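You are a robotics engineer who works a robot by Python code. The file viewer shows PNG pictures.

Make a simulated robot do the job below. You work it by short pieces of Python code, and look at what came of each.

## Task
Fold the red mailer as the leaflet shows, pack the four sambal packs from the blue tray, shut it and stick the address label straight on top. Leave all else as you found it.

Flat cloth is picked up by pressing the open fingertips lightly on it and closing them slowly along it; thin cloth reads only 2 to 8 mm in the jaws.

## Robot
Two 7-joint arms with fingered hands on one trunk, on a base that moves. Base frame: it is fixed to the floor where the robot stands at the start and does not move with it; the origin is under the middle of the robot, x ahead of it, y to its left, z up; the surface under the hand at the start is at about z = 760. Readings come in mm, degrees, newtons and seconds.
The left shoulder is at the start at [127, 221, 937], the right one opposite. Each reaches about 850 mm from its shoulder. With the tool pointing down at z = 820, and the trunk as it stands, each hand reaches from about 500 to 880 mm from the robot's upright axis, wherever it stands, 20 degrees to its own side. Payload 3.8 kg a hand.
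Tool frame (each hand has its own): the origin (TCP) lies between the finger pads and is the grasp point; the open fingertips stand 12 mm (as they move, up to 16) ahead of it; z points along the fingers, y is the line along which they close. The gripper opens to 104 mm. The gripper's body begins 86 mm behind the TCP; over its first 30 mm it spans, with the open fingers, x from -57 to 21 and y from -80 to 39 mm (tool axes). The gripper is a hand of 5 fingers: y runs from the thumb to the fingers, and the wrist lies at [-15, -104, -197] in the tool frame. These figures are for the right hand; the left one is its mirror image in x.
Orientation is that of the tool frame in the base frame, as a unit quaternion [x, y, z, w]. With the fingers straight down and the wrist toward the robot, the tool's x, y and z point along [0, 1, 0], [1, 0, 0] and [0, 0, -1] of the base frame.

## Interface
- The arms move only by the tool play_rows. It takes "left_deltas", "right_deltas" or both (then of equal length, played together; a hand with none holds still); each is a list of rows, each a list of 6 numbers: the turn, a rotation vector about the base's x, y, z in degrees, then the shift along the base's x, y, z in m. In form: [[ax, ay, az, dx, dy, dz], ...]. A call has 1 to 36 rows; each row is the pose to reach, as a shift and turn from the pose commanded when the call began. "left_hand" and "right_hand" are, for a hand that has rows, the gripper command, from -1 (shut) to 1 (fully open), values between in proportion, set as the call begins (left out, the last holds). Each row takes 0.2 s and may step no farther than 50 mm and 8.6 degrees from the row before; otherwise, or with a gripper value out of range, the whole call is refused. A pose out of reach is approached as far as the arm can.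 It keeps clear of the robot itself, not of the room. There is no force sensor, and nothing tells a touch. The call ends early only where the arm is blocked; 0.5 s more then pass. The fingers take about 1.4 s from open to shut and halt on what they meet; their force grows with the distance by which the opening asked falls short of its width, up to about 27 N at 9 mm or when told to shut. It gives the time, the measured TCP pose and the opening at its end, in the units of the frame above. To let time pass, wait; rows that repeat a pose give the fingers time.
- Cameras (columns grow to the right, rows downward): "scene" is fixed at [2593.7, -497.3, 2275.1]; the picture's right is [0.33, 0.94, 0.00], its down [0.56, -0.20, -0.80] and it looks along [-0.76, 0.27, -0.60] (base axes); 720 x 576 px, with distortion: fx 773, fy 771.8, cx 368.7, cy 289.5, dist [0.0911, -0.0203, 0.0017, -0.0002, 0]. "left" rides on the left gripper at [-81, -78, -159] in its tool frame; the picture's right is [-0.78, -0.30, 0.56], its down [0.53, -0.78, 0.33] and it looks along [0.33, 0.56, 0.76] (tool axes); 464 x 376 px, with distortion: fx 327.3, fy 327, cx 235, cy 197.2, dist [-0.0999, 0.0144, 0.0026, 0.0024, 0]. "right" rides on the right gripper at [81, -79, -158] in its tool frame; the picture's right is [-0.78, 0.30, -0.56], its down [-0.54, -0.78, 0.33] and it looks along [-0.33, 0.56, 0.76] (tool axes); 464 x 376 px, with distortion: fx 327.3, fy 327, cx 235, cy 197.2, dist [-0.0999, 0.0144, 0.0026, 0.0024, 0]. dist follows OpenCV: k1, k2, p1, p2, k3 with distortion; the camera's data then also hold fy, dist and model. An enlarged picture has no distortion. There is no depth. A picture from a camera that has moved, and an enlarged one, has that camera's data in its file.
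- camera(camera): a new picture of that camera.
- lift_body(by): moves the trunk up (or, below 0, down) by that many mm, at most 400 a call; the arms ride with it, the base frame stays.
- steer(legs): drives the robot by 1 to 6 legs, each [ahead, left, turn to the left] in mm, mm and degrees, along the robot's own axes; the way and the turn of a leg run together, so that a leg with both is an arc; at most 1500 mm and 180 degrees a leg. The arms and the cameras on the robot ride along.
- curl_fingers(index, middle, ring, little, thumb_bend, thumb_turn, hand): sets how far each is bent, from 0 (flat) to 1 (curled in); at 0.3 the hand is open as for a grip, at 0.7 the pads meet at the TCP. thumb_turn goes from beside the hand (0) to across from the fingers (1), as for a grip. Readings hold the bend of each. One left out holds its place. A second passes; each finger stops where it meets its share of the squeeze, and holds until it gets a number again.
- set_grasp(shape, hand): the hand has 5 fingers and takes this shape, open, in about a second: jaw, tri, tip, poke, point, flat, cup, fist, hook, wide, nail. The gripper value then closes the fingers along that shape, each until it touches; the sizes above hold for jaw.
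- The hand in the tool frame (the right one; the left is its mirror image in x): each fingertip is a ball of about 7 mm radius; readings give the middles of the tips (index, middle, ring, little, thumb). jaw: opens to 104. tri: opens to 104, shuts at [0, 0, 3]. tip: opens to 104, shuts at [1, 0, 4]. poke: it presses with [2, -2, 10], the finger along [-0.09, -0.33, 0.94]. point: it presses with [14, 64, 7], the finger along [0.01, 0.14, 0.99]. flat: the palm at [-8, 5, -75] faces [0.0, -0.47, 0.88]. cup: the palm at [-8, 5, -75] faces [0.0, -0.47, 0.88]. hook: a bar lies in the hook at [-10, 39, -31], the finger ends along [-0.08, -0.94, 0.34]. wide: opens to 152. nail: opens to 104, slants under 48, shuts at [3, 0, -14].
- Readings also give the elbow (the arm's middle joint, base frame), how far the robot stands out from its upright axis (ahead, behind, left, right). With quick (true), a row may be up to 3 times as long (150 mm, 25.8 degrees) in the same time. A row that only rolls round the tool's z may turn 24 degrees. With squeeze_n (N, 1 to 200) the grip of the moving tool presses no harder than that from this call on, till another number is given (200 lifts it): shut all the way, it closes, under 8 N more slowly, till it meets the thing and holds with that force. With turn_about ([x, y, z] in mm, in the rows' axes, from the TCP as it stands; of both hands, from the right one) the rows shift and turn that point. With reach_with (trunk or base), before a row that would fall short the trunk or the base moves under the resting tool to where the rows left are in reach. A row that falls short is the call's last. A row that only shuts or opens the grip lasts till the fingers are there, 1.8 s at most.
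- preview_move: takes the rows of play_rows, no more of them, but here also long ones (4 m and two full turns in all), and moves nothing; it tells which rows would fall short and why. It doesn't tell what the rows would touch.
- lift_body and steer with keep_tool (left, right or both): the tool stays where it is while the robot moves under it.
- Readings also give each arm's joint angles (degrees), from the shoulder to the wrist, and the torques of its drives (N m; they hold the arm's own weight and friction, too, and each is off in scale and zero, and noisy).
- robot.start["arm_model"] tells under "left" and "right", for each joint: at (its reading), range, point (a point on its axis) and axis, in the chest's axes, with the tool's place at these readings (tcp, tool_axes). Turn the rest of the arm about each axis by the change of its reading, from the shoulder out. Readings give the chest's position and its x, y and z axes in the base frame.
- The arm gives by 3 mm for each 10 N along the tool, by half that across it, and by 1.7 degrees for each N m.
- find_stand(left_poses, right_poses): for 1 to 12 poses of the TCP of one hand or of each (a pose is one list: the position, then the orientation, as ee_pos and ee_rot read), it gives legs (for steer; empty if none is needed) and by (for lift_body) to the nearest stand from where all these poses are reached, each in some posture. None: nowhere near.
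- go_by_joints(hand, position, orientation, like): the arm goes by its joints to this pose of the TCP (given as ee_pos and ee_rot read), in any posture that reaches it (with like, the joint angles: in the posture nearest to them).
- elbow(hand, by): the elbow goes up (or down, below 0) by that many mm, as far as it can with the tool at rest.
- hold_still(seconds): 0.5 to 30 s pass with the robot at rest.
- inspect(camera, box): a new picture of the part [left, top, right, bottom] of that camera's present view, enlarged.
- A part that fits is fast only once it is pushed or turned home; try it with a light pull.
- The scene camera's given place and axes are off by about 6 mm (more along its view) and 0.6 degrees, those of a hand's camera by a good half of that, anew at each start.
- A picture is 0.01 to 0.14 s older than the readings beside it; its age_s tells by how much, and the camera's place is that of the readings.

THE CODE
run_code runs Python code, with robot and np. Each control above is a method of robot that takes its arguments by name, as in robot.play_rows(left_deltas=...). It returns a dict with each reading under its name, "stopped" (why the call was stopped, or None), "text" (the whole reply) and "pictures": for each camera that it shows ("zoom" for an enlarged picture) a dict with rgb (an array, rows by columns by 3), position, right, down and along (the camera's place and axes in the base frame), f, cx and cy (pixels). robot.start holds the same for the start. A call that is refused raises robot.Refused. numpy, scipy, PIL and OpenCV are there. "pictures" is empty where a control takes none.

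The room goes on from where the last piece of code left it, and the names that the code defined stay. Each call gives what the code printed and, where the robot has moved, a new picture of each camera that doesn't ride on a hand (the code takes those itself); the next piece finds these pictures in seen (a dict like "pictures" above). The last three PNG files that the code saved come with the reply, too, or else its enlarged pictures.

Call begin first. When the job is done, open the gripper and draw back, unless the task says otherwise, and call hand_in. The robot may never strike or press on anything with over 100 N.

Request:
begin()

```text
The code runs in /workdir/runs/start0.
time_s: 0.0
left_ee_pos: [412.7, 349.5, 965.7]
left_ee_rot: [0.707, 0.707, 0.0, 0.0]
left_gripper_width: 103.7
left_shape: jaw
left_bend: [0.3, 0.3, 0.3, 0.3, 0.3, 0.97]
left_fingertips: [[-5.8, 58.4, 3.6], [11.5, 58.6, 4.1], [28.0, 60.0, 0.6], [43.3, 56.8, -19.5], [0.1, -59.1, 2.0]]
left_joint angles: [51.5, 76.0, 29.6, 128.7, 90.9, -113.5, 34.0]
left_joint torques: [4.78, 11.94, 3.16, -1.84, -0.49, 0.48, -0.08]
left_elbow: [170.7, 509.4, 898.2]
right_ee_pos: [589.0, -92.8, 980.4]
right_ee_rot: [0.707, 0.707, -0.001, -0.001]
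right_gripper_width: 103.7
right_shape: jaw
right_bend: [0.3, 0.3, 0.3, 0.3, 0.3, 0.97]
right_fingertips: [[6.0, 57.7, 2.7], [-11.6, 58.5, 4.1], [-28.3, 59.0, 0.2], [-42.8, 57.3, -18.9], [-0.2, -58.4, 2.4]]
right_joint angles: [114.3, 27.0, -47.2, 99.6, 58.4, -115.2, 52.7]
right_joint torques: [14.36, -1.43, 6.7, -0.53, -0.5, 0.45, -0.02]
right_elbow: [394.2, -334.8, 957.2]
trunk travel left (down, up): [-50.0, 406.0]
robot x, y, heading: [5.4, -2.7, -0.1]
stands out: [665.0, 324.0, 581.0, 411.0]
chest position: [90.3, 0.5, 953.6]
chest axes: [[0.9097, 0.0, -0.4153], [0.0, 1.0, -0.0001], [0.4153, 0.0001, 0.9097]]
at 0 s; pictures: scene
```

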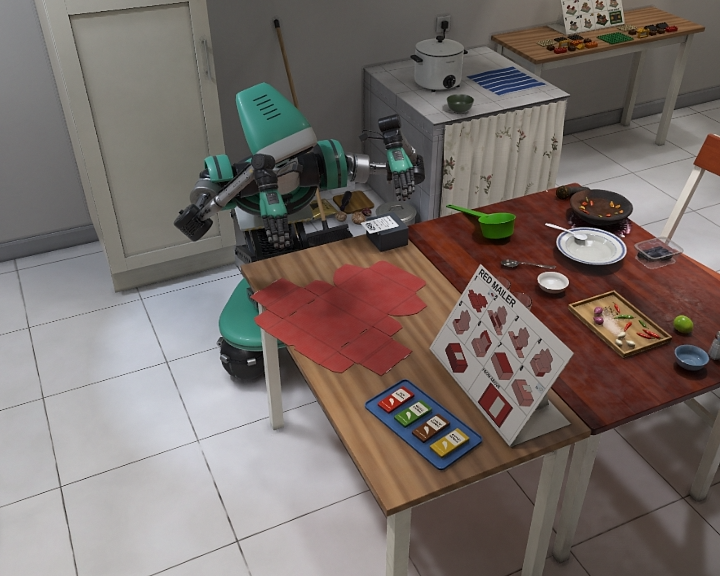

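```python
from PIL import Image
import json
print(robot.start.keys())
print(robot.start['arm_model'])
r=robot.inspect(camera='scene',box=[420,255,590,455])
print(r['text'])
Image.fromarray(r['pictures']['zoom']['rgb']).save('a.png')
r=robot.inspect(camera='scene',box=[240,240,440,400])
Image.fromarray(r['pictures']['zoom']['rgb']).save('b.png')
r=robot.inspect(camera='scene',box=[330,190,430,270])
Image.fromarray(r['pictures']['zoom']['rgb']).save('c.png')
```

```text
dict_keys(['stopped', 'text', 'time_s', 'left_ee_pos', 'left_ee_rot', 'left_gripper_width', 'left_shape', 'left_bend', 'left_fingertips', 'left_joint angles', 'left_joint torques', 'left_elbow', 'right_ee_pos', 'right_ee_rot', 'right_gripper_width', 'right_shape', 'right_bend', 'right_fingertips', 'right_joint angles', 'right_joint torques', 'right_elbow', 'trunk travel left (down, up)', 'robot x, y, heading', 'stands out', 'chest position', 'chest axes', 'pictures', 'arm_model'])
{'left': {'at': [51.51, 75.99, 29.6, 128.66, 90.89, -113.55, 34.01], 'range': [[-66.0, 170.0], [-23.0, 147.0], [-147.0, 147.0], [2.0, 144.0], [-164.0, 164.0], [-115.0, 115.0], [-172.0, 172.0]], 'point': [[39.6, 152.0, 0.1], [39.6, 221.0, 0.2], [56.2, 306.0, -13.0], [99.8, 507.9, -14.9], [108.4, 478.7, 89.8], [110.9, 364.3, 281.3], [159.2, 364.3, 255.1]], 'axis': [[0.0, -1.0, -0.0001], [0.6221, 0.0, 0.783], [-0.1895, -0.9703, 0.1505], [0.9678, -0.2105, -0.1381], [-0.011, 0.5128, -0.8584], [-0.2666, -0.8289, -0.4918], [-0.8791, -0.0001, 0.4766]], 'slides': [False, False, False, False, False, False, False], 'tcp': [287.8, 349.3, 145.2], 'tool_axes': [[0.0, 1.0, 0.0001], [0.9097, 0.0, 0.4152], [0.4152, 0.0001, -0.9097]]}, 'right': {'at': [114.27, 26.97, -47.2, 99.62, 58.37, -115.17, 52.74], 'range': [[-66.0, 170.0], [-23.0, 147.0], [-147.0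, 147.0], [2.0, 144.0], [-164.0, 164.0], [-115.0, 115.0], [-172.0, 172.0]], 'point': [[39.6, -152.2, 0.1], [39.6, -221.2, 0.1], [110.7, -260.9, 32.2], [277.5, -334.3, 129.6], [289.5, -268.7, 215.8], [264.5, -108.0, 368.4], [312.8, -108.0, 342.2]], 'axis': [[0.0, -1.0, -0.0001], [0.4114, 0.0001, -0.9114], [0.8123, -0.4535, 0.3666], [-0.5827, -0.6056, 0.5419], [-0.1123, 0.7204, 0.6844], [0.3797, -0.6054, 0.6995], [0.8789, -0.0001, -0.4771]], 'slides': [False, False, False, False, False, False, False], 'tcp': [441.3, -93.0, 232.3], 'tool_axes': [[0.0, 1.0, -0.0002], [0.9099, 0.0001, 0.4148], [0.4148, -0.0002, -0.9099]]}}
2.90 times; it has an f, cx and cy of its own
at 0 s; pictures: a.png, b.png, c.png
```

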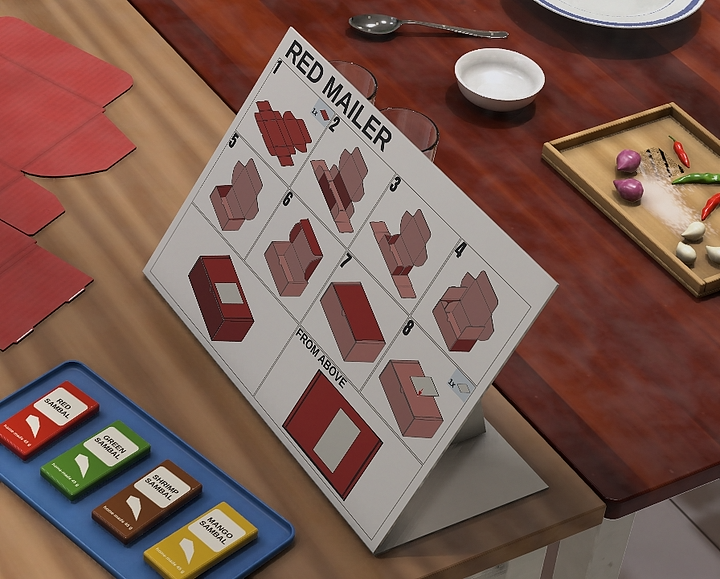

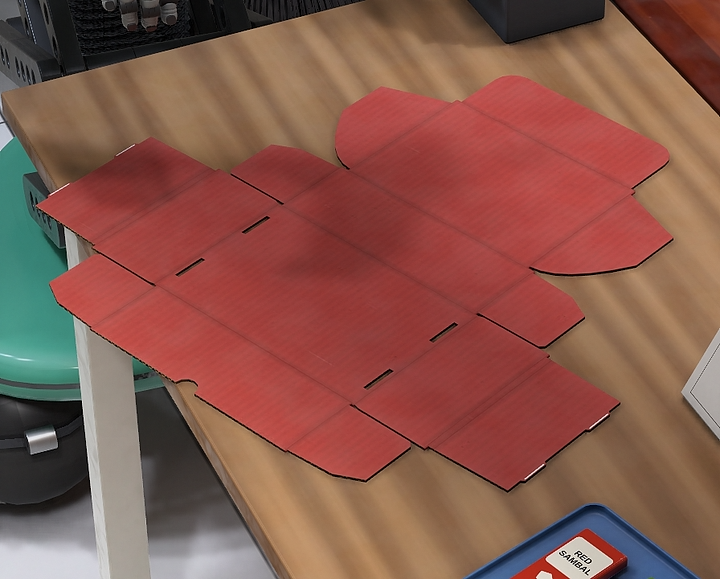

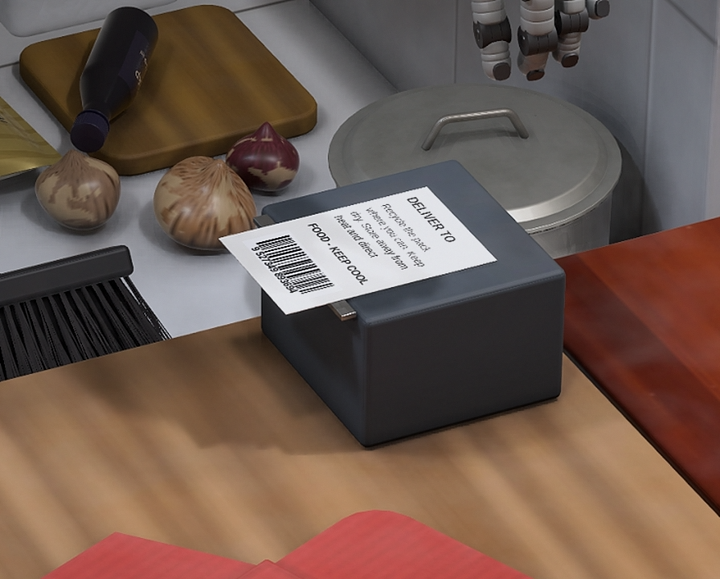

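```python
import cv2
def sv(a,n): Image.fromarray(a).save(n)
def zoom(cam,box,n=None):
    p=robot.inspect(camera=cam,box=box)['pictures']['zoom']
    if n: sv(p['rgb'],n)
    return p
z1=zoom('scene',[440,260,540,340],'a.png')
z2=zoom('scene',[480,300,580,400],'b.png')
z3=zoom('scene',[425,325,545,450],'c.png')
print({k:v for k,v in z1.items() if k!='rgb'})
print({k:v for k,v in robot.start['pictures']['scene'].items() if k!='rgb'})
```

```text
{'position': array([2593.7, -497.3, 2275.1]), 'right': array([0.3346, 0.9424, 0.    ]), 'down': array([ 0.5621, -0.1996, -0.8026]), 'along': array([-0.7563,  0.2686, -0.5965]), 'f': 5592.0, 'cx': -514.7, 'cy': 213.3, 'age_s': 0.029}
{'position': array([2593.7, -497.3, 2275.1]), 'right': array([0.3346, 0.9424, 0.    ]), 'down': array([ 0.5621, -0.1996, -0.8026]), 'along': array([-0.7563,  0.2686, -0.5965]), 'f': 773.0, 'cx': 368.7, 'cy': 289.5, 'fy': 771.8, 'dist': array([ 0.0911, -0.0203,  0.0017, -0.0002,  0.    ]), 'model': 'radial', 'age_s': 0.029}
at 0 s; pictures: a.png, b.png, c.png
```

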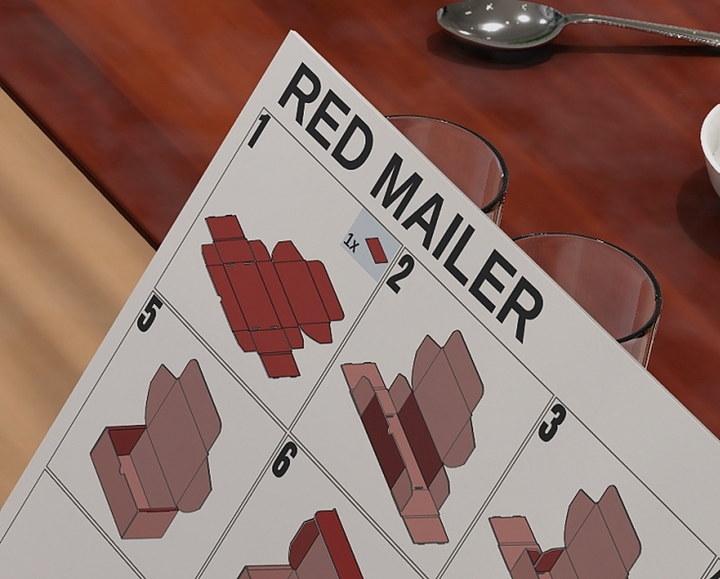

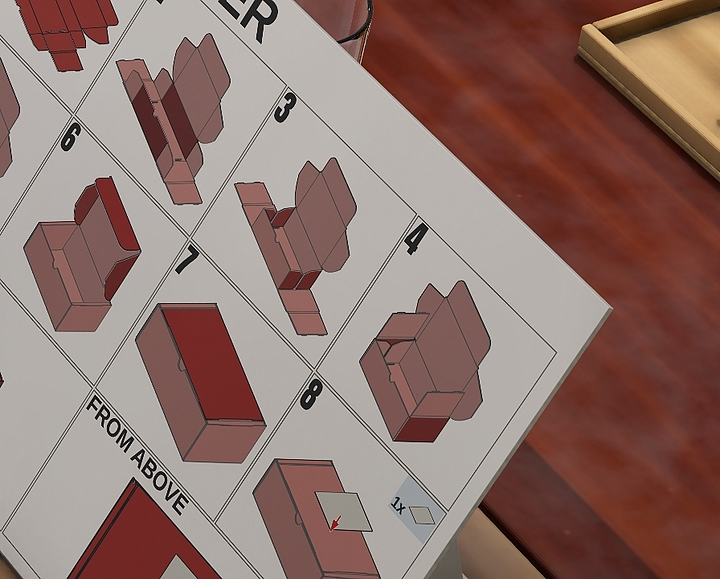

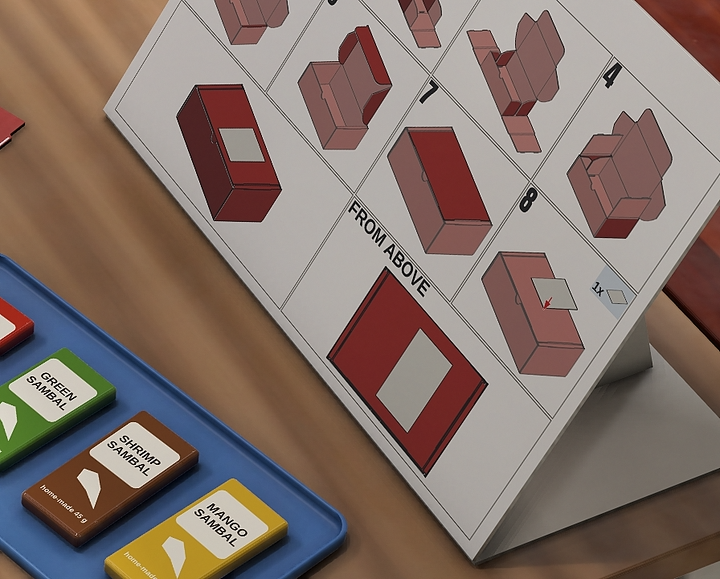

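```python
from scipy.spatial.transform import Rotation as Rot
def camR(p):
    R=np.array([p['right'],p['down'],p['along']],float)
    u,s,vt=np.linalg.svd(R); return u@vt
def Kd(p):
    K=np.array([[p['f'],0,p['cx']],[0,p.get('fy',p['f']),p['cy']],[0,0,1]],float)
    d=np.array(p.get('dist',np.zeros(5)),float)
    return K,d
def proj(p,X):
    X=np.array(X,float); sh=X.shape[:-1]
    Xc=(X.reshape(-1,3)-p['position'])@camR(p).T
    K,d=Kd(p)
    x=Xc[:,0]/Xc[:,2]; y=Xc[:,1]/Xc[:,2]
    r2=x*x+y*y
    k=1+d[0]*r2+d[1]*r2**2+d[4]*r2**3
    xd=x*k+2*d[2]*x*y+d[3]*(r2+2*x*x); yd=y*k+d[2]*(r2+2*y*y)+2*d[3]*x*y
    uv=np.stack([K[0,0]*xd+K[0,2],K[1,1]*yd+K[1,2]],-1)
    uv[(Xc[:,2]<=0)|(r2>2.5)]=-1e4
    return uv.reshape(sh+(2,))
def ray(p,uv):
    K,d=Kd(p)
    q=cv2.undistortPointsIter(np.array(uv,float).reshape(-1,1,2),K,d,None,None,(cv2.TERM_CRITERIA_COUNT,50,0)).reshape(-1,2)
    v=np.c_[q,np.ones(len(q))]@camR(p)
    return v/np.linalg.norm(v,axis=1)[:,None]
def hit(p,uv,z=760):
    v=ray(p,uv); t=(z-p['position'][2])/v[:,2]
    return p['position']+v*t[:,None]
def tri(obs):
    A=np.zeros((3,3));b=np.zeros(3)
    for p,uv in obs:
        v=ray(p,uv)[0]; M=np.eye(3)-np.outer(v,v); A+=M; b+=M@p['position']
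    X=np.linalg.solve(A,b)
    return X,[float(np.linalg.norm(np.cross(X-p['position'],ray(p,uv)[0]))) for p,uv in obs]
np.set_printoptions(precision=1,suppress=True,linewidth=150)
zl=zoom('scene',[420,255,590,455])
cs=np.array([[292,27],[559,284],[373,552],[143,272]],float)
rays=ray(zl,cs)
W,H=1400,1150
# homography via normalised coords
Rc=camR(zl); n=(rays@Rc.T); n=n[:,:2]/n[:,2:]
Hm=cv2.getPerspectiveTransform(np.float32([[0,0],[W,0],[W,H],[0,H]]),np.float32(n))
uu,vv=np.meshgrid(np.arange(W),np.arange(H))
q=np.stack([uu,vv,np.ones_like(uu)],-1)@Hm.T; q=q[...,:2]/q[...,2:]
out=np.zeros((H,W,3),np.uint8)
for box in [[420,255,590,455],[425,325,545,450],[440,260,540,340],[480,300,580,400],[430,300,530,380],[460,360,560,440]]:
    p=zoom('scene',box)
    mx=(q[...,0]*p['f']+p['cx']).astype(np.float32); my=(q[...,1]*p['f']+p['cy']).astype(np.float32)
    im=cv2.remap(p['rgb'],mx,my,cv2.INTER_CUBIC)
    m=(mx>2)&(my>2)&(mx<p['rgb'].shape[1]-3)&(my<p['rgb'].shape[0]-3)
    out[m]=im[m]
sv(out,'a.png')
# top-down
def ortho(p,x0,x1,y0,y1,z=760,s=2,grid=50):
    # picture: up = +x, left=+y
    ys=np.arange(y1,y0,-1/s); xs=np.arange(x1,x0,-1/s)
    Y,X=np.meshgrid(ys,xs)
    uv=proj(p,np.stack([X,Y,np.full_like(X,z)],-1)).astype(np.float32)
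    im=cv2.remap(p['rgb'],uv[...,0],uv[...,1],cv2.INTER_CUBIC)
    if grid:
        ov=im.copy()
        for x in np.arange(np.ceil(x0/grid)*grid,x1,grid):
            r=int(round((x1-x)*s)); cv2.line(ov,(0,r),(im.shape[1],r),(0,255,255),1); cv2.putText(im,str(int(x)),(2,r-2),0,0.4,(255,255,0),1); cv2.putText(ov,str(int(x)),(2,r-2),0,0.4,(255,255,0),1)
        for y in np.arange(np.ceil(y0/grid)*grid,y1,grid):
            c=int(round((y1-y)*s)); cv2.line(ov,(c,0),(c,im.shape[0]),(0,255,255),1); cv2.putText(im,str(int(y)),(c+2,12),0,0.4,(255,255,0),1); cv2.putText(ov,str(int(y)),(c+2,12),0,0.4,(255,255,0),1)
        im=cv2.addWeighted(im,0.7,ov,0.3,0)
    return im
zt=zoom('scene',[230,200,610,530])
sv(ortho(zt,350,1500,-400,450,s=1),'b.png')
zb=zoom('scene',[240,240,440,400])
sv(ortho(zb,380,1080,-300,280,s=1.6),'c.png')
```

```text
at 0 s; pictures: a.png, b.png, c.png
```

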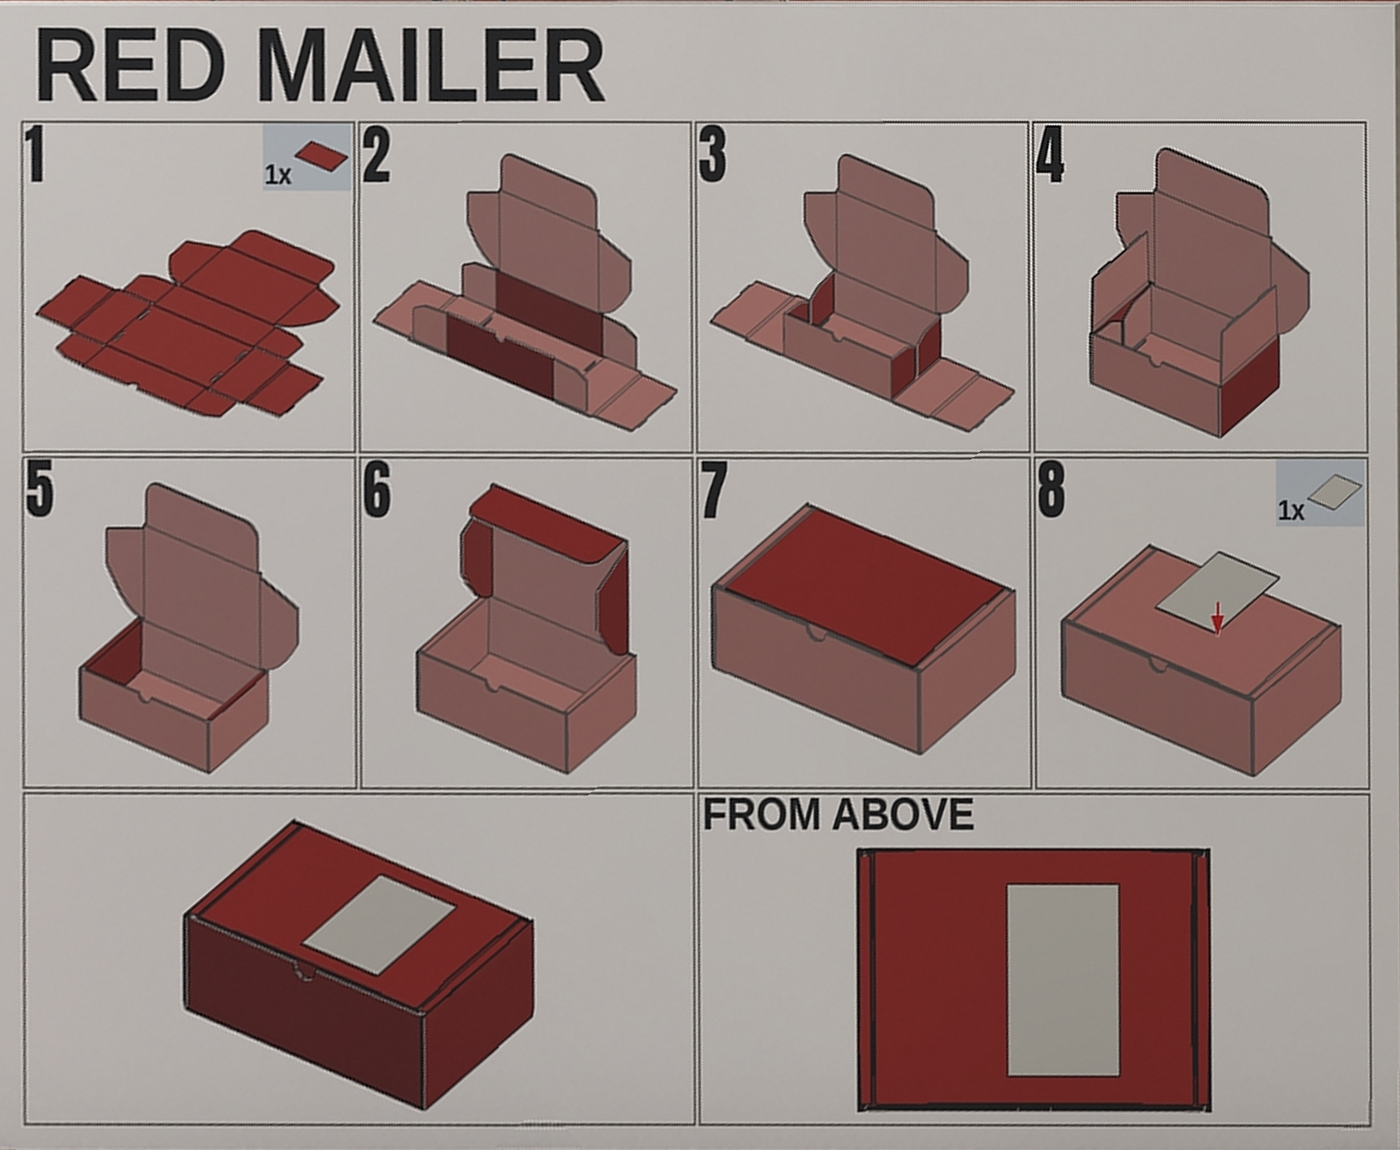

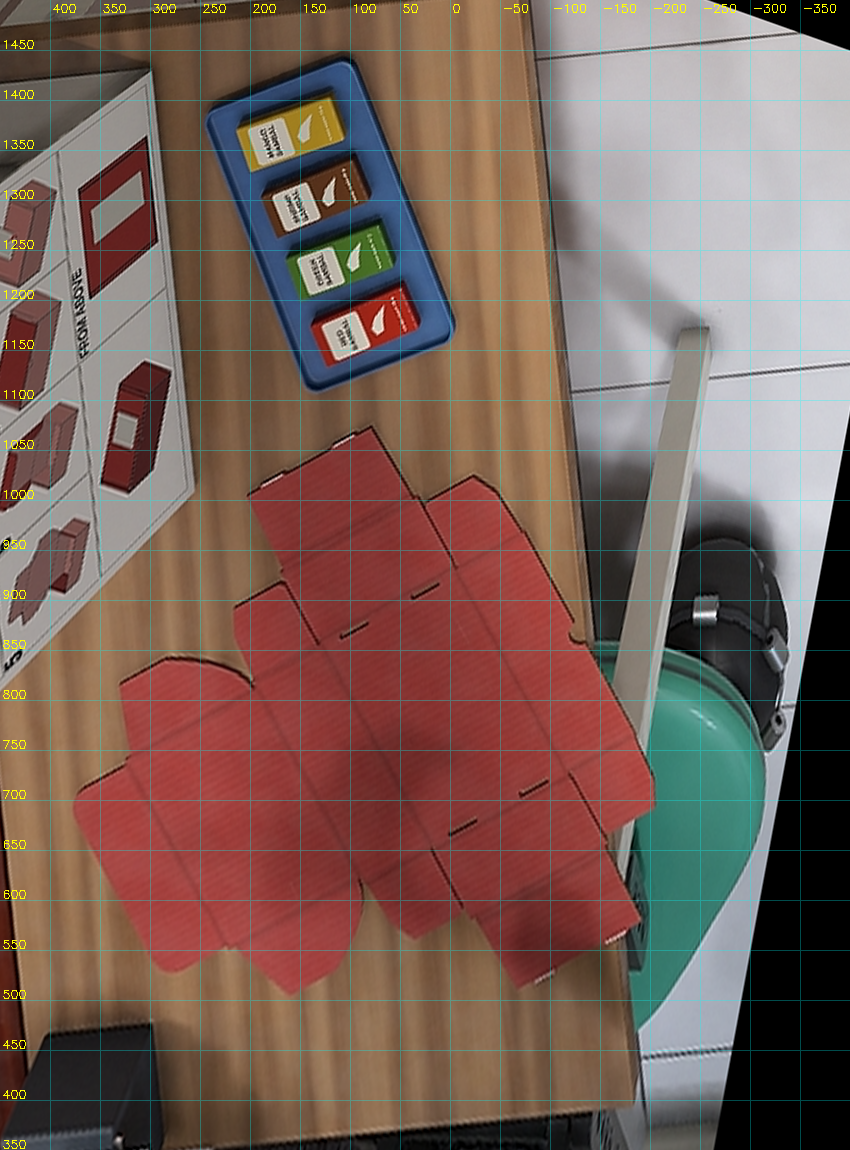

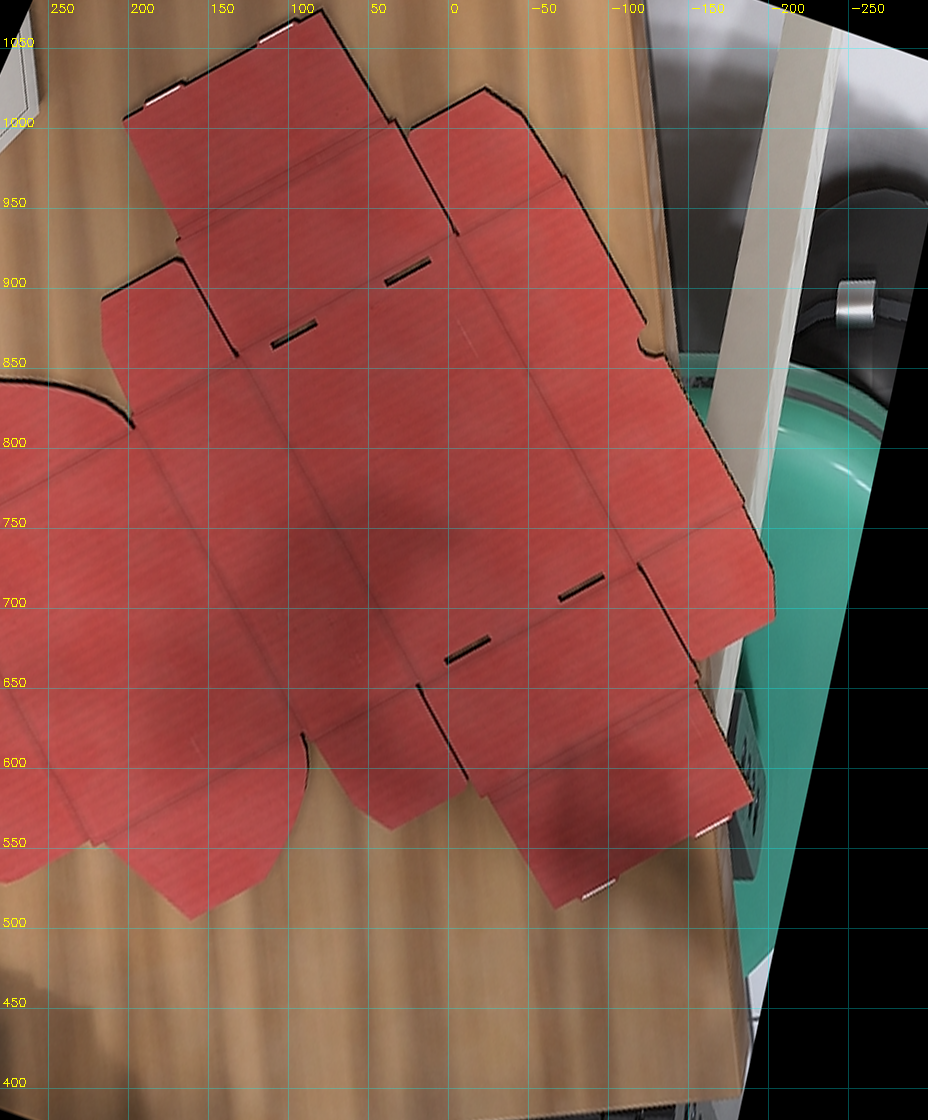

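```python
def cam(c,n=None,s=2):
    p=robot.camera(camera=c)['pictures'][c]
    if n: sv(cv2.resize(p['rgb'],None,fx=s,fy=s,interpolation=cv2.INTER_CUBIC),n)
    return p
pr=cam('right','a.png'); pl=cam('left','b.png')
zoom('scene',[160,80,440,390],'c.png')
import time
```

```text
at 0 s; pictures: a.png, b.png, c.png
```

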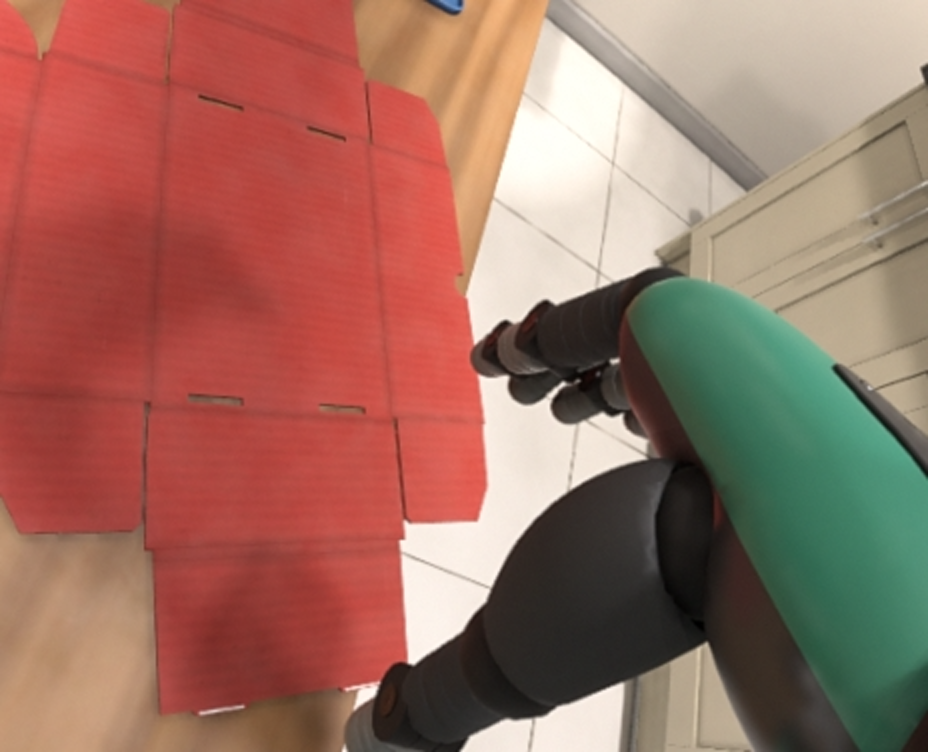

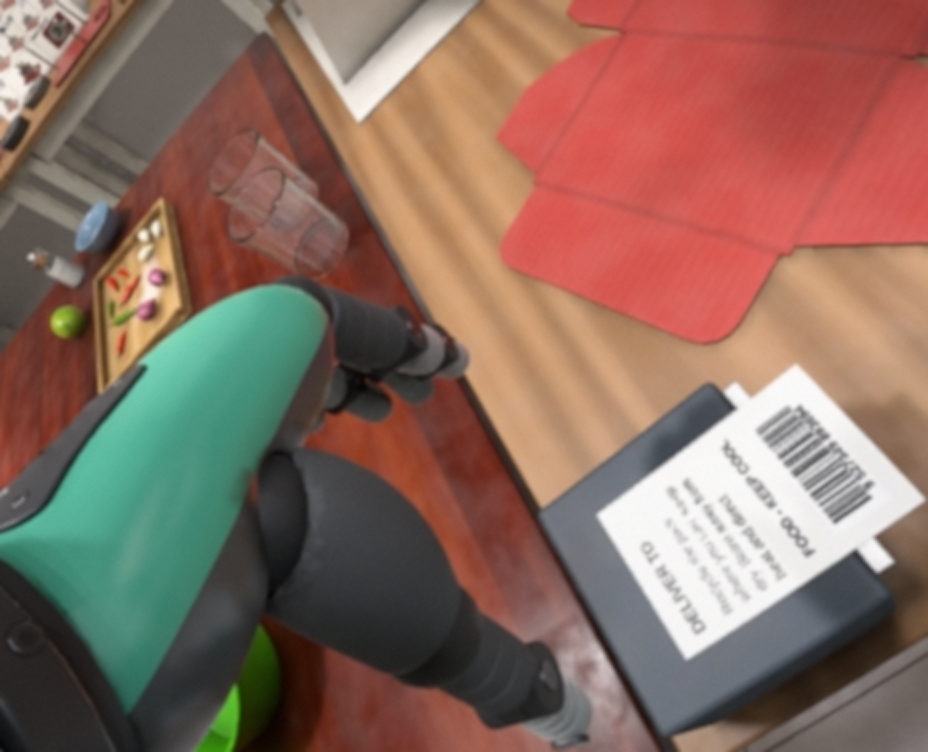

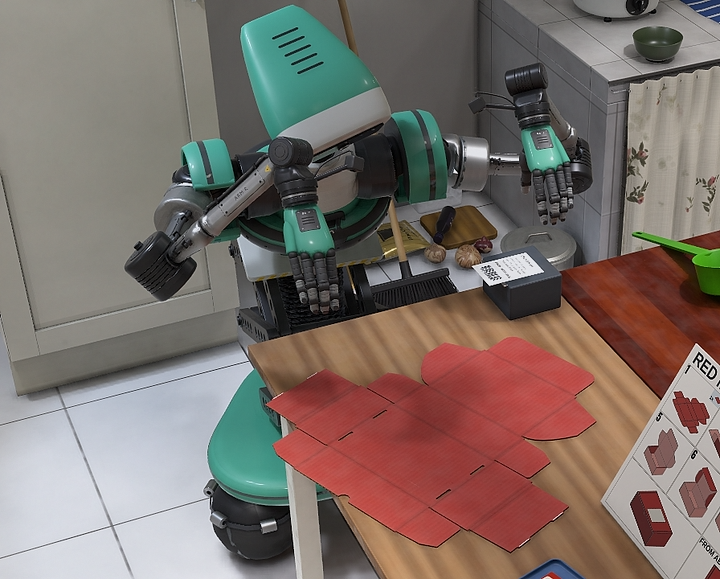

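```python
ps=cam('scene')
a=ortho(ps,-1500,2000,-2000,1200,z=0,s=0.3,grid=250); sv(a,'a.png')
b=ortho(pr,-1500,3000,-2500,700,z=0,s=0.25,grid=250); sv(b,'b.png')
print({k:v for k,v in pr.items() if k!='rgb'})
zoom('scene',[290,240,440,360],'c.png')
```

```text
{'position': array([ 511.3,  -11.2, 1139. ]), 'right': array([ 0.3, -0.8,  0.6]), 'down': array([-0.8, -0.5, -0.3]), 'along': array([ 0.6, -0.3, -0.8]), 'f': 327.3, 'cx': 235.0, 'cy': 197.2, 'fy': 327.0, 'dist': array([-0.1,  0. ,  0. ,  0. ,  0. ]), 'model': 'radial', 'age_s': 0.028}
at 0 s; pictures: a.png, b.png, c.png
```

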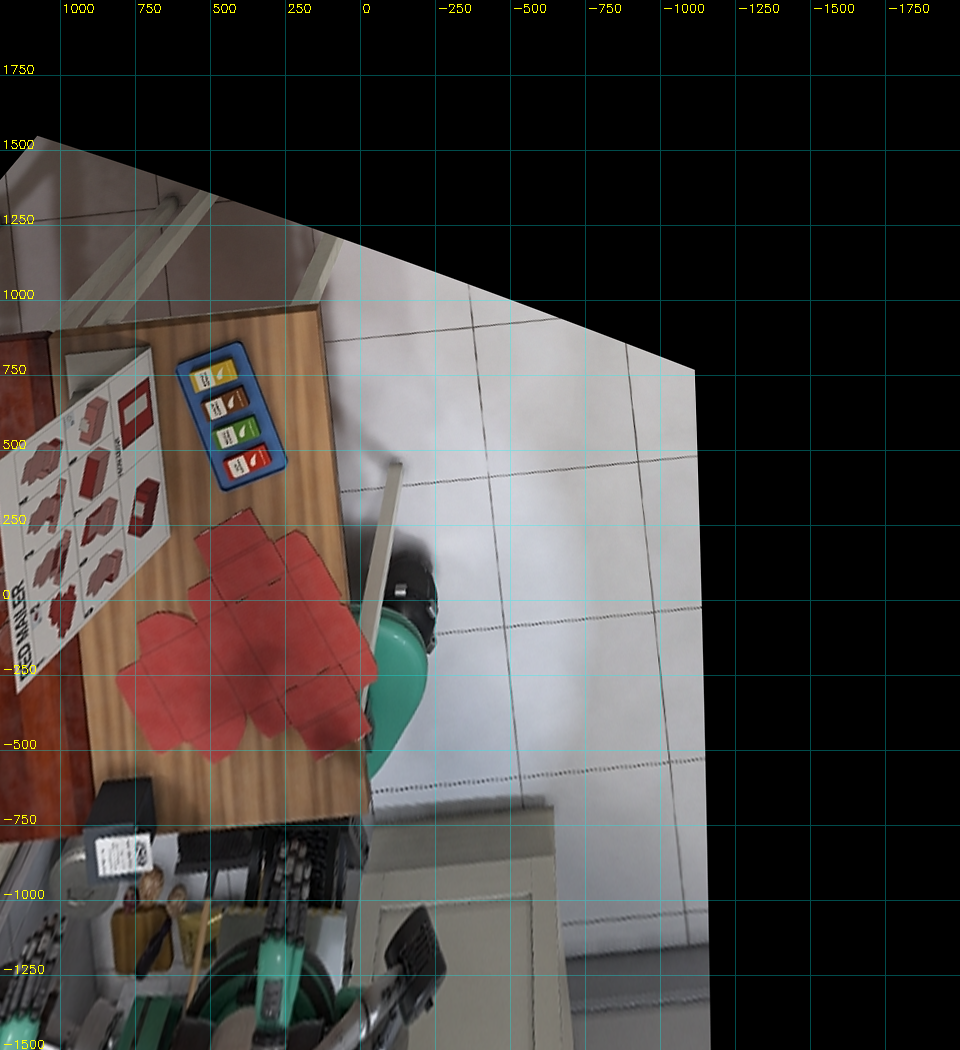

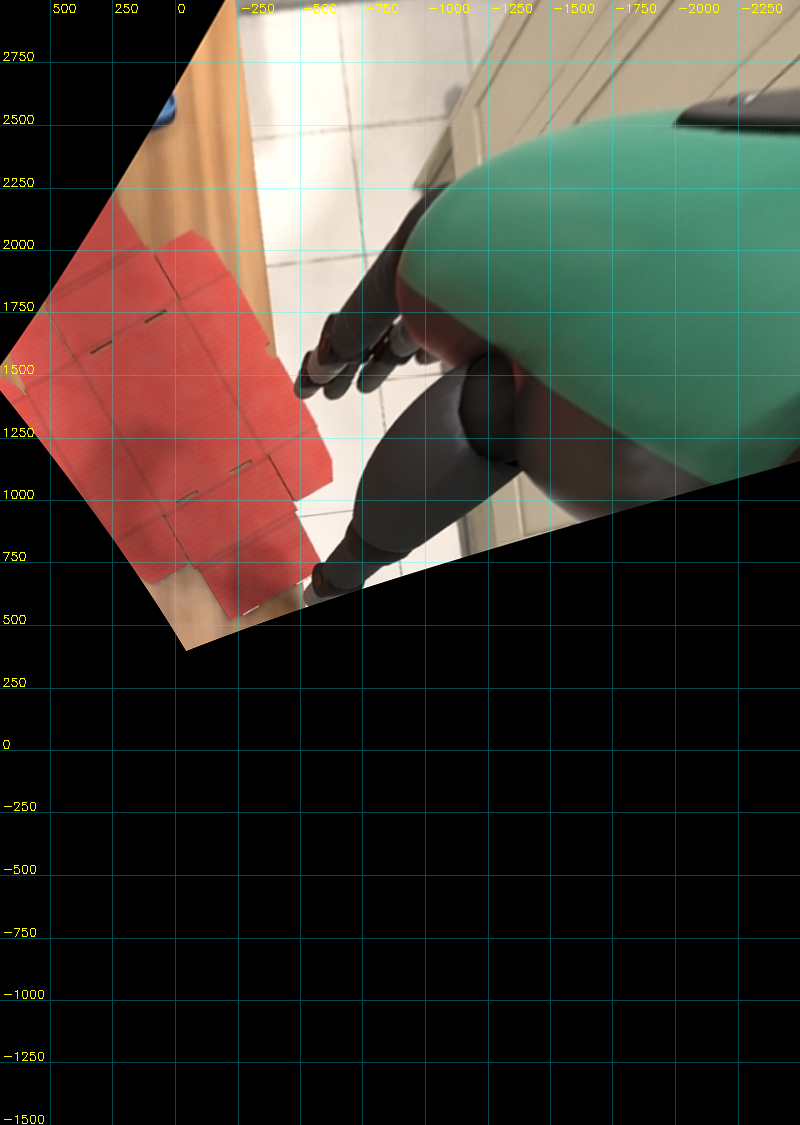

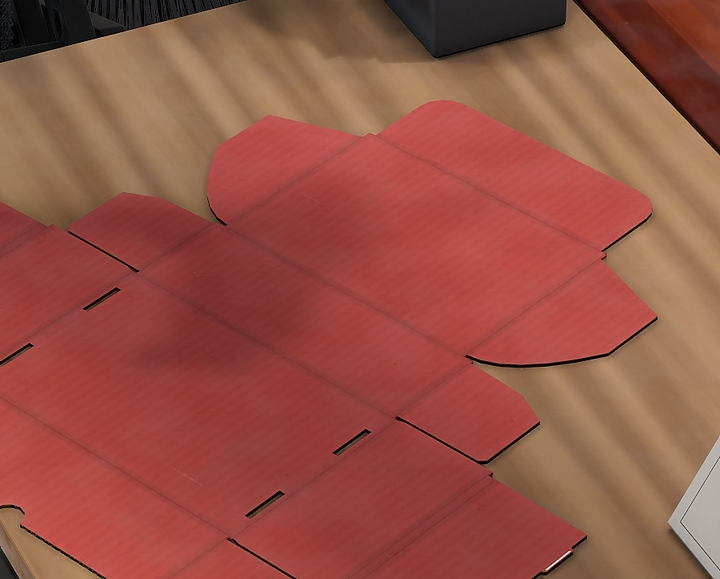

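```python
S={'last':robot.start}
CMD={}
def upd(r):
    S['last']=r; return r
def meas(h,r=None):
    r=r or S['last']
    return np.array(r[h+'_ee_pos'],float),Rot.from_quat(r[h+'_ee_rot'])
def sync(h=None):
    for k in ([h] if h else ['left','right']): CMD[k]=meas(k)
sync()
def curl(h,i=None,m=None,r=None,l=None,tb=None,tt=None):
    kw={k:float(v) for k,v in dict(index=i,middle=m,ring=r,little=l,thumb_bend=tb,thumb_turn=tt).items() if v is not None}
    return upd(robot.curl_fingers(hand=h,**kw))
FT={}
for b in [0,0.1,0.2,0.3,0.4,0.5,0.6,0.7,0.8,0.9,1.0]:
    r=curl('right',b,b,b,b,0.0,0.0)
    FT[b]=np.array(r['right_fingertips'])
    print(b,r['right_bend'],r['right_fingertips'])
print(r['text'])
```

```text
0 [0.2, 0.06, 0.0, 0.02, 0.02, 0.62] [[9.6, 72.0, -3.0], [-10.8, 99.2, -14.1], [-32.6, 96.8, -24.2], [-53.2, 74.6, -34.6], [53.1, -78.5, -19.8]]
0.1 [0.1, 0.1, 0.1, 0.1, 0.05, 0.25] [[9.6, 86.1, -12.8], [-10.8, 91.6, -8.2], [-30.2, 86.4, -13.1], [-50.4, 71.1, -30.4], [94.6, -60.8, -55.6]]
0.2 [0.2, 0.2, 0.2, 0.18, 0.0, 0.06] [[7.2, 72.5, -3.8], [-9.6, 75.5, 2.2], [-28.4, 73.7, -5.2], [-46.6, 64.0, -24.0], [106.8, -45.6, -90.0]]
0.3 [0.33, 0.3, 0.3, 0.3, 0.0, 0.07] [[5.7, 54.0, 3.7], [-10.9, 60.6, 3.7], [-28.2, 59.9, 0.4], [-43.9, 56.2, -18.4], [106.8, -45.6, -90.0]]
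0.4 [0.31, 0.4, 0.4, 0.39, 0.0, 0.07] [[5.5, 57.0, 3.0], [-10.8, 45.8, 4.0], [-28.4, 47.3, -0.3], [-43.7, 47.6, -15.2], [106.8, -45.6, -90.0]]
0.5 [0.45, 0.5, 0.5, 0.41, 0.0, 0.07] [[5.7, 39.1, 4.7], [-11.1, 32.7, 3.8], [-27.5, 34.0, 0.5], [-45.3, 46.7, -14.0], [106.8, -45.6, -90.0]]
0.6 [0.6, 0.6, 0.6, 0.48, 0.0, 0.05] [[5.7, 20.6, 3.3], [-10.7, 20.1, 3.9], [-27.9, 19.2, 1.0], [-44.8, 34.9, -9.6], [106.5, -46.6, -90.3]]
0.7 [0.7, 0.7, 0.7, 0.54, 0.0, 0.05] [[6.2, 7.6, 3.4], [-11.3, 6.8, 4.0], [-28.0, 8.0, -0.1], [-42.0, 25.9, -8.9], [106.5, -46.6, -90.3]]
0.8 [0.77, 0.8, 0.79, 0.61, 0.0, 0.05] [[5.7, -7.7, -8.1], [-10.3, -9.5, -14.8], [-24.7, -11.3, -18.5], [-41.2, 16.3, -9.0], [106.5, -46.6, -90.3]]
0.9 [0.86, 0.9, 0.89, 0.67, 0.0, 0.05] [[5.0, -16.8, -26.7], [-9.3, -13.6, -37.6], [-24.2, -16.7, -41.9], [-41.3, 8.5, -9.7], [106.5, -46.6, -90.3]]
1.0 [0.93, 0.99, 0.99, 0.72, 0.0, 0.05] [[4.0, -14.6, -45.5], [-8.8, -7.9, -55.7], [-25.2, -10.1, -61.7], [-39.7, -1.2, -11.5], [106.5, -46.6, -90.3]]
time_s: 13.1
left_ee_pos: [412.7, 349.5, 965.7]
left_ee_rot: [0.707, 0.707, 0.0, 0.0]
left_gripper_width: 103.7
left_shape: jaw
left_bend: [0.3, 0.3, 0.3, 0.3, 0.3, 0.97]
left_fingertips: [[-5.8, 58.4, 3.6], [11.5, 58.6, 4.1], [28.0, 60.0, 0.6], [43.3, 56.8, -19.5], [0.1, -59.1, 2.0]]
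left_joint angles: [51.5, 76.0, 29.6, 128.7, 90.9, -113.6, 34.0]
left_joint torques: [4.82, 11.83, 3.19, -1.84, -0.49, 0.48, -0.04]
left_elbow: [170.7, 509.4, 898.2]
right_ee_pos: [589.0, -92.8, 980.4]
right_ee_rot: [0.707, 0.707, -0.001, -0.001]
right_gripper_width: 101.4
right_shape: fingers
right_bend: [0.93, 0.99, 0.99, 0.72, 0.0, 0.05]
right_fingertips: [[4.0, -14.6, -45.5], [-8.8, -7.9, -55.7], [-25.2, -10.1, -61.7], [-39.7, -1.2, -11.5], [106.5, -46.6, -90.3]]
right_joint angles: [114.3, 27.0, -47.2, 99.6, 58.4, -115.2, 52.7]
right_joint torques: [14.32, -1.43, 6.87, -0.49, -0.44, 0.43, -0.01]
right_elbow: [394.2, -334.8, 957.2]
trunk travel left (down, up): [-50.0, 406.0]
robot x, y, heading: [5.4, -2.7, -0.1]
stands out: [632.0, 324.0, 581.0, 411.0]
chest position: [90.3, 0.5, 953.6]
chest axes: [[0.9097, 0.0, -0.4153], [0.0, 1.0, -0.0001], [0.4153, 0.0001, 0.9097]]
at 13 s; pictures: scene
```

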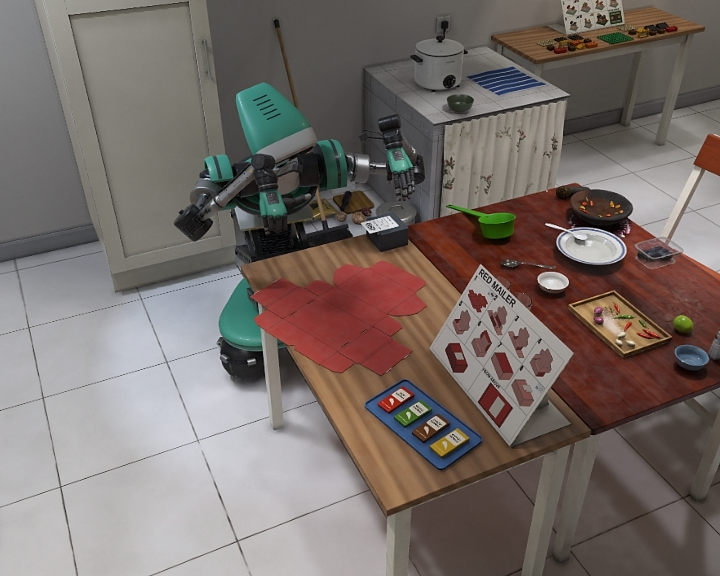

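```python
from scipy.spatial.transform import Slerp
def interp(a,b,step=25,ang=6,n=None):
    pa,Ra=a;pb,Rb=b
    pb=np.array(pb,float)
    d=np.linalg.norm(pb-pa); rv=(Rb*Ra.inv()).as_rotvec(); th=np.degrees(np.linalg.norm(rv))
    n=n or max(1,int(np.ceil(max(d/step,th/ang))))
    return [(pa+(pb-pa)*t,Rot.from_rotvec(rv*t)*Ra) for t in np.arange(1,n+1)/n]
def rows(h,poses):
    p0,R0=CMD[h]
    return [list(map(float,np.r_[np.degrees((R*R0.inv()).as_rotvec()),(np.array(p)-p0)/1000])) for p,R in poses]
def err(h,r=None):
    p,R=meas(h,r); pc,Rc=CMD[h]
    return p-pc,np.degrees((R*Rc.inv()).as_rotvec())
def play(left=None,right=None,quiet=False,**kw):
    P={k:list(v) for k,v in (('left',left),('right',right)) if v}
    n=max(len(v) for v in P.values())
    for k in P: P[k]+= [P[k][-1]]*(n-len(P[k]))
    for i in range(0,n,36):
        a={k+'_deltas':rows(k,P[k][i:i+36]) for k in P}
        r=upd(robot.play_rows(**a,**kw))
        for k in P: CMD[k]=(np.array(P[k][i:i+36][-1][0],float),P[k][i:i+36][-1][1])
        if r['stopped'] or 'short' in r['text']:
            print('STOP',r['stopped'],'|',r['text'][:400].split('time_s')[0])
            for k in P: print(k,'err',*err(k))
            for k in P: sync(k)
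            S['ok']=False
            return r
    S['ok']=True
    if not quiet:
        for k in P: print(k,meas(k)[0],'err',*err(k),'q',np.array(r[k+'_joint angles']))
    return r
def mv(h,p=None,R=None,step=25,ang=6,d=None,**kw):
    p=CMD[h][0] if p is None else np.array(p,float)
    if d is not None: p=p+np.array(d,float)
    R=CMD[h][1] if R is None else R
    return play(**{h:interp(CMD[h],(p,R),step,ang)},**kw)
def shape(h,s):
    return upd(robot.set_grasp(shape=s,hand=h))
def wait(t=1): return upd(robot.hold_still(seconds=t))
def tips(h,r=None):
    r=r or S['last']; p,R=meas(h,r); return p+R.apply(np.array(r[h+'_fingertips']))
def Rz(a): return Rot.from_euler('z',a,degrees=True)
def Ry(a): return Rot.from_euler('y',a,degrees=True)
def Rx(a): return Rot.from_euler('x',a,degrees=True)
DOWN=Rot.from_quat([0.70710678,0.70710678,0,0])
AM=robot.start['arm_model']
def fk(h,q,allj=False):
    m=AM[h]; R=np.eye(3); t=np.zeros(3); pts=[];axs=[]
    for i in range(7):
        a=np.array(m['axis'][i]); a=a/np.linalg.norm(a); c=np.array(m['point'][i])
        pts.append(R@c+t); axs.append(R@a)
        Ri=cv2.Rodrigues(a*np.radians(q[i]-m['at'][i]))[0]
        t=R@(c-Ri@c)+t; R=R@Ri
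    T=np.array(m['tool_axes']).T
    p=R@np.array(m['tcp'])+t
    if allj: return p,R@T,np.array(pts),np.array(axs)
    return p,R@T
def chest(r=None):
    r=r or S['last']; return np.array(r['chest position']),np.array(r['chest axes']).T
for h in ['left','right']:
    cp,cR=chest(); p,R=fk(h,S['last'][h+'_joint angles']); print(cR@p+cp,meas(h)[0])
SH={}
for s in ['jaw','nail','poke','point','flat','hook','tip','fist']:
    r=shape('right',s); r=wait(1)
    SH[s]=r['right_fingertips']; print(s,r['right_bend'],r['right_fingertips'],r['right_gripper_width'])
r=shape('right','jaw')
```

```text
[412.2 349.8 966. ] [412.7 349.5 965.7]
[588.2 -92.8 981.8] [589.  -92.8 980.4]
jaw [0.32, 0.3, 0.3, 0.33, 0.34, 0.97] [[5.8, 56.6, 3.5], [-11.1, 58.7, 4.3], [-27.3, 59.6, 0.5], [-41.6, 53.4, -16.7], [-0.2, -60.2, 2.1]] 96.8
nail [0.32, 0.93, 0.94, 0.96, 0.34, 0.97] [[0.5, 55.0, 2.9], [-9.7, -2.6, -47.5], [-25.7, -8.4, -53.6], [-35.3, -8.8, -62.1], [-0.6, -59.4, 2.4]] 94.8
poke [0.71, 0.93, 0.95, 0.96, 1.0, 1.0] [[2.5, -1.6, 2.1], [-9.3, -3.1, -47.0], [-24.6, -7.0, -55.4], [-37.5, -7.6, -61.6], [6.8, -3.8, -40.9]] 0.0
point [0.29, 1.0, 1.0, 1.0, 0.98, 0.87] [[13.6, 63.2, 0.6], [-9.2, -7.5, -57.4], [-24.4, -9.9, -61.7], [-36.8, -10.0, -66.1], [17.2, 30.9, -27.0]] 96.2
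flat [0.0, 0.0, 0.0, 0.0, 0.7, 0.0] [[12.1, 96.2, -24.3], [-11.2, 105.3, -19.3], [-33.4, 97.3, -24.8], [-56.0, 76.8, -36.1], [40.5, 56.5, -46.9]] 0.0
hook [0.59, 0.53, 0.58, 0.67, 0.75, 0.13] [[8.5, 32.5, -15.3], [-11.0, 36.9, -9.6], [-27.8, 31.2, -16.0], [-47.2, 20.8, -29.7], [49.2, 49.0, -42.4]] 40.2
tip [0.32, 0.93, 0.95, 0.96, 0.3, 0.97] [[0.4, 58.3, 1.6], [-9.1, -4.4, -46.6], [-25.3, -7.3, -55.0], [-36.1, -7.5, -62.0], [-0.6, -60.0, 1.7]] 96.5
fist [1.0, 1.0, 1.0, 1.0, 0.86, 0.85] [[5.5, -5.1, -57.6], [-9.9, -7.1, -57.2], [-24.2, -9.7, -63.3], [-37.6, -10.3, -66.6], [19.5, 18.0, -20.0]] 0.0
at 32 s; pictures: scene
```

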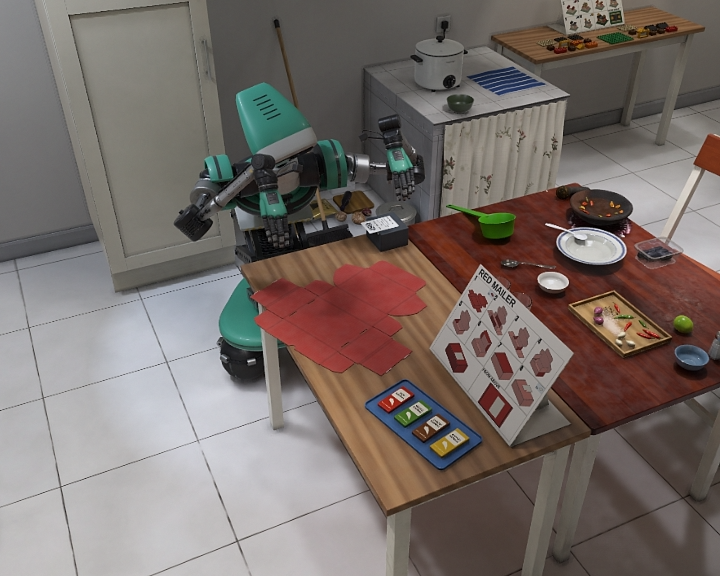

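```python
CH=[(0,)+chest()]
for k in range(3):
    r=upd(robot.lift_body(by=100)); print(r['stopped'],r['chest position'],r['chest axes'],r['trunk travel left (down, up)'],r['stands out'],r['left_ee_pos'],r['right_ee_pos'],r['right_ee_rot'],r['right_joint angles'])
    CH.append((100*(k+1),)+chest())
sync()
pr=cam('right','a.png'); pl=cam('left','b.png')
```

```text
None [41.8, 0.1, 1069.9] [[0.9694, -0.0001, -0.2454], [0.0, 1.0, -0.0002], [0.2454, 0.0002, 0.9694]] [-150.0, 306.0] [666.0, 324.0, 581.0, 372.0] [415.5, 348.2, 1063.0] [590.1, -92.5, 1078.4] [0.707, 0.707, -0.001, 0.0] [94.6, 18.7, -38.7, 92.4, 42.3, -114.8, 41.7]
None [3.3, -0.5, 1177.2] [[0.9934, 0.0, -0.1143], [0.0, 1.0, 0.0], [0.1143, 0.0, 0.9934]] [-250.0, 206.0] [666.0, 325.0, 581.0, 335.0] [412.8, 349.2, 1164.8] [589.0, -93.4, 1179.0] [0.707, 0.707, -0.002, -0.001] [83.2, 11.2, -31.7, 84.2, 30.2, -112.9, 32.3]
None [-20.0, -0.5, 1279.0] [[0.9995, 0.0, -0.032], [0.0, 1.0, -0.0001], [0.032, 0.0001, 0.9995]] [-350.0, 106.0] [666.0, 324.0, 575.0, 299.0] [413.6, 350.0, 1264.7] [589.8, -92.8, 1278.4] [0.706, 0.708, -0.002, -0.001] [76.8, 4.7, -24.9, 78.2, 20.0, -111.1, 25.0]
at 40 s; pictures: scene, a.png, b.png
```

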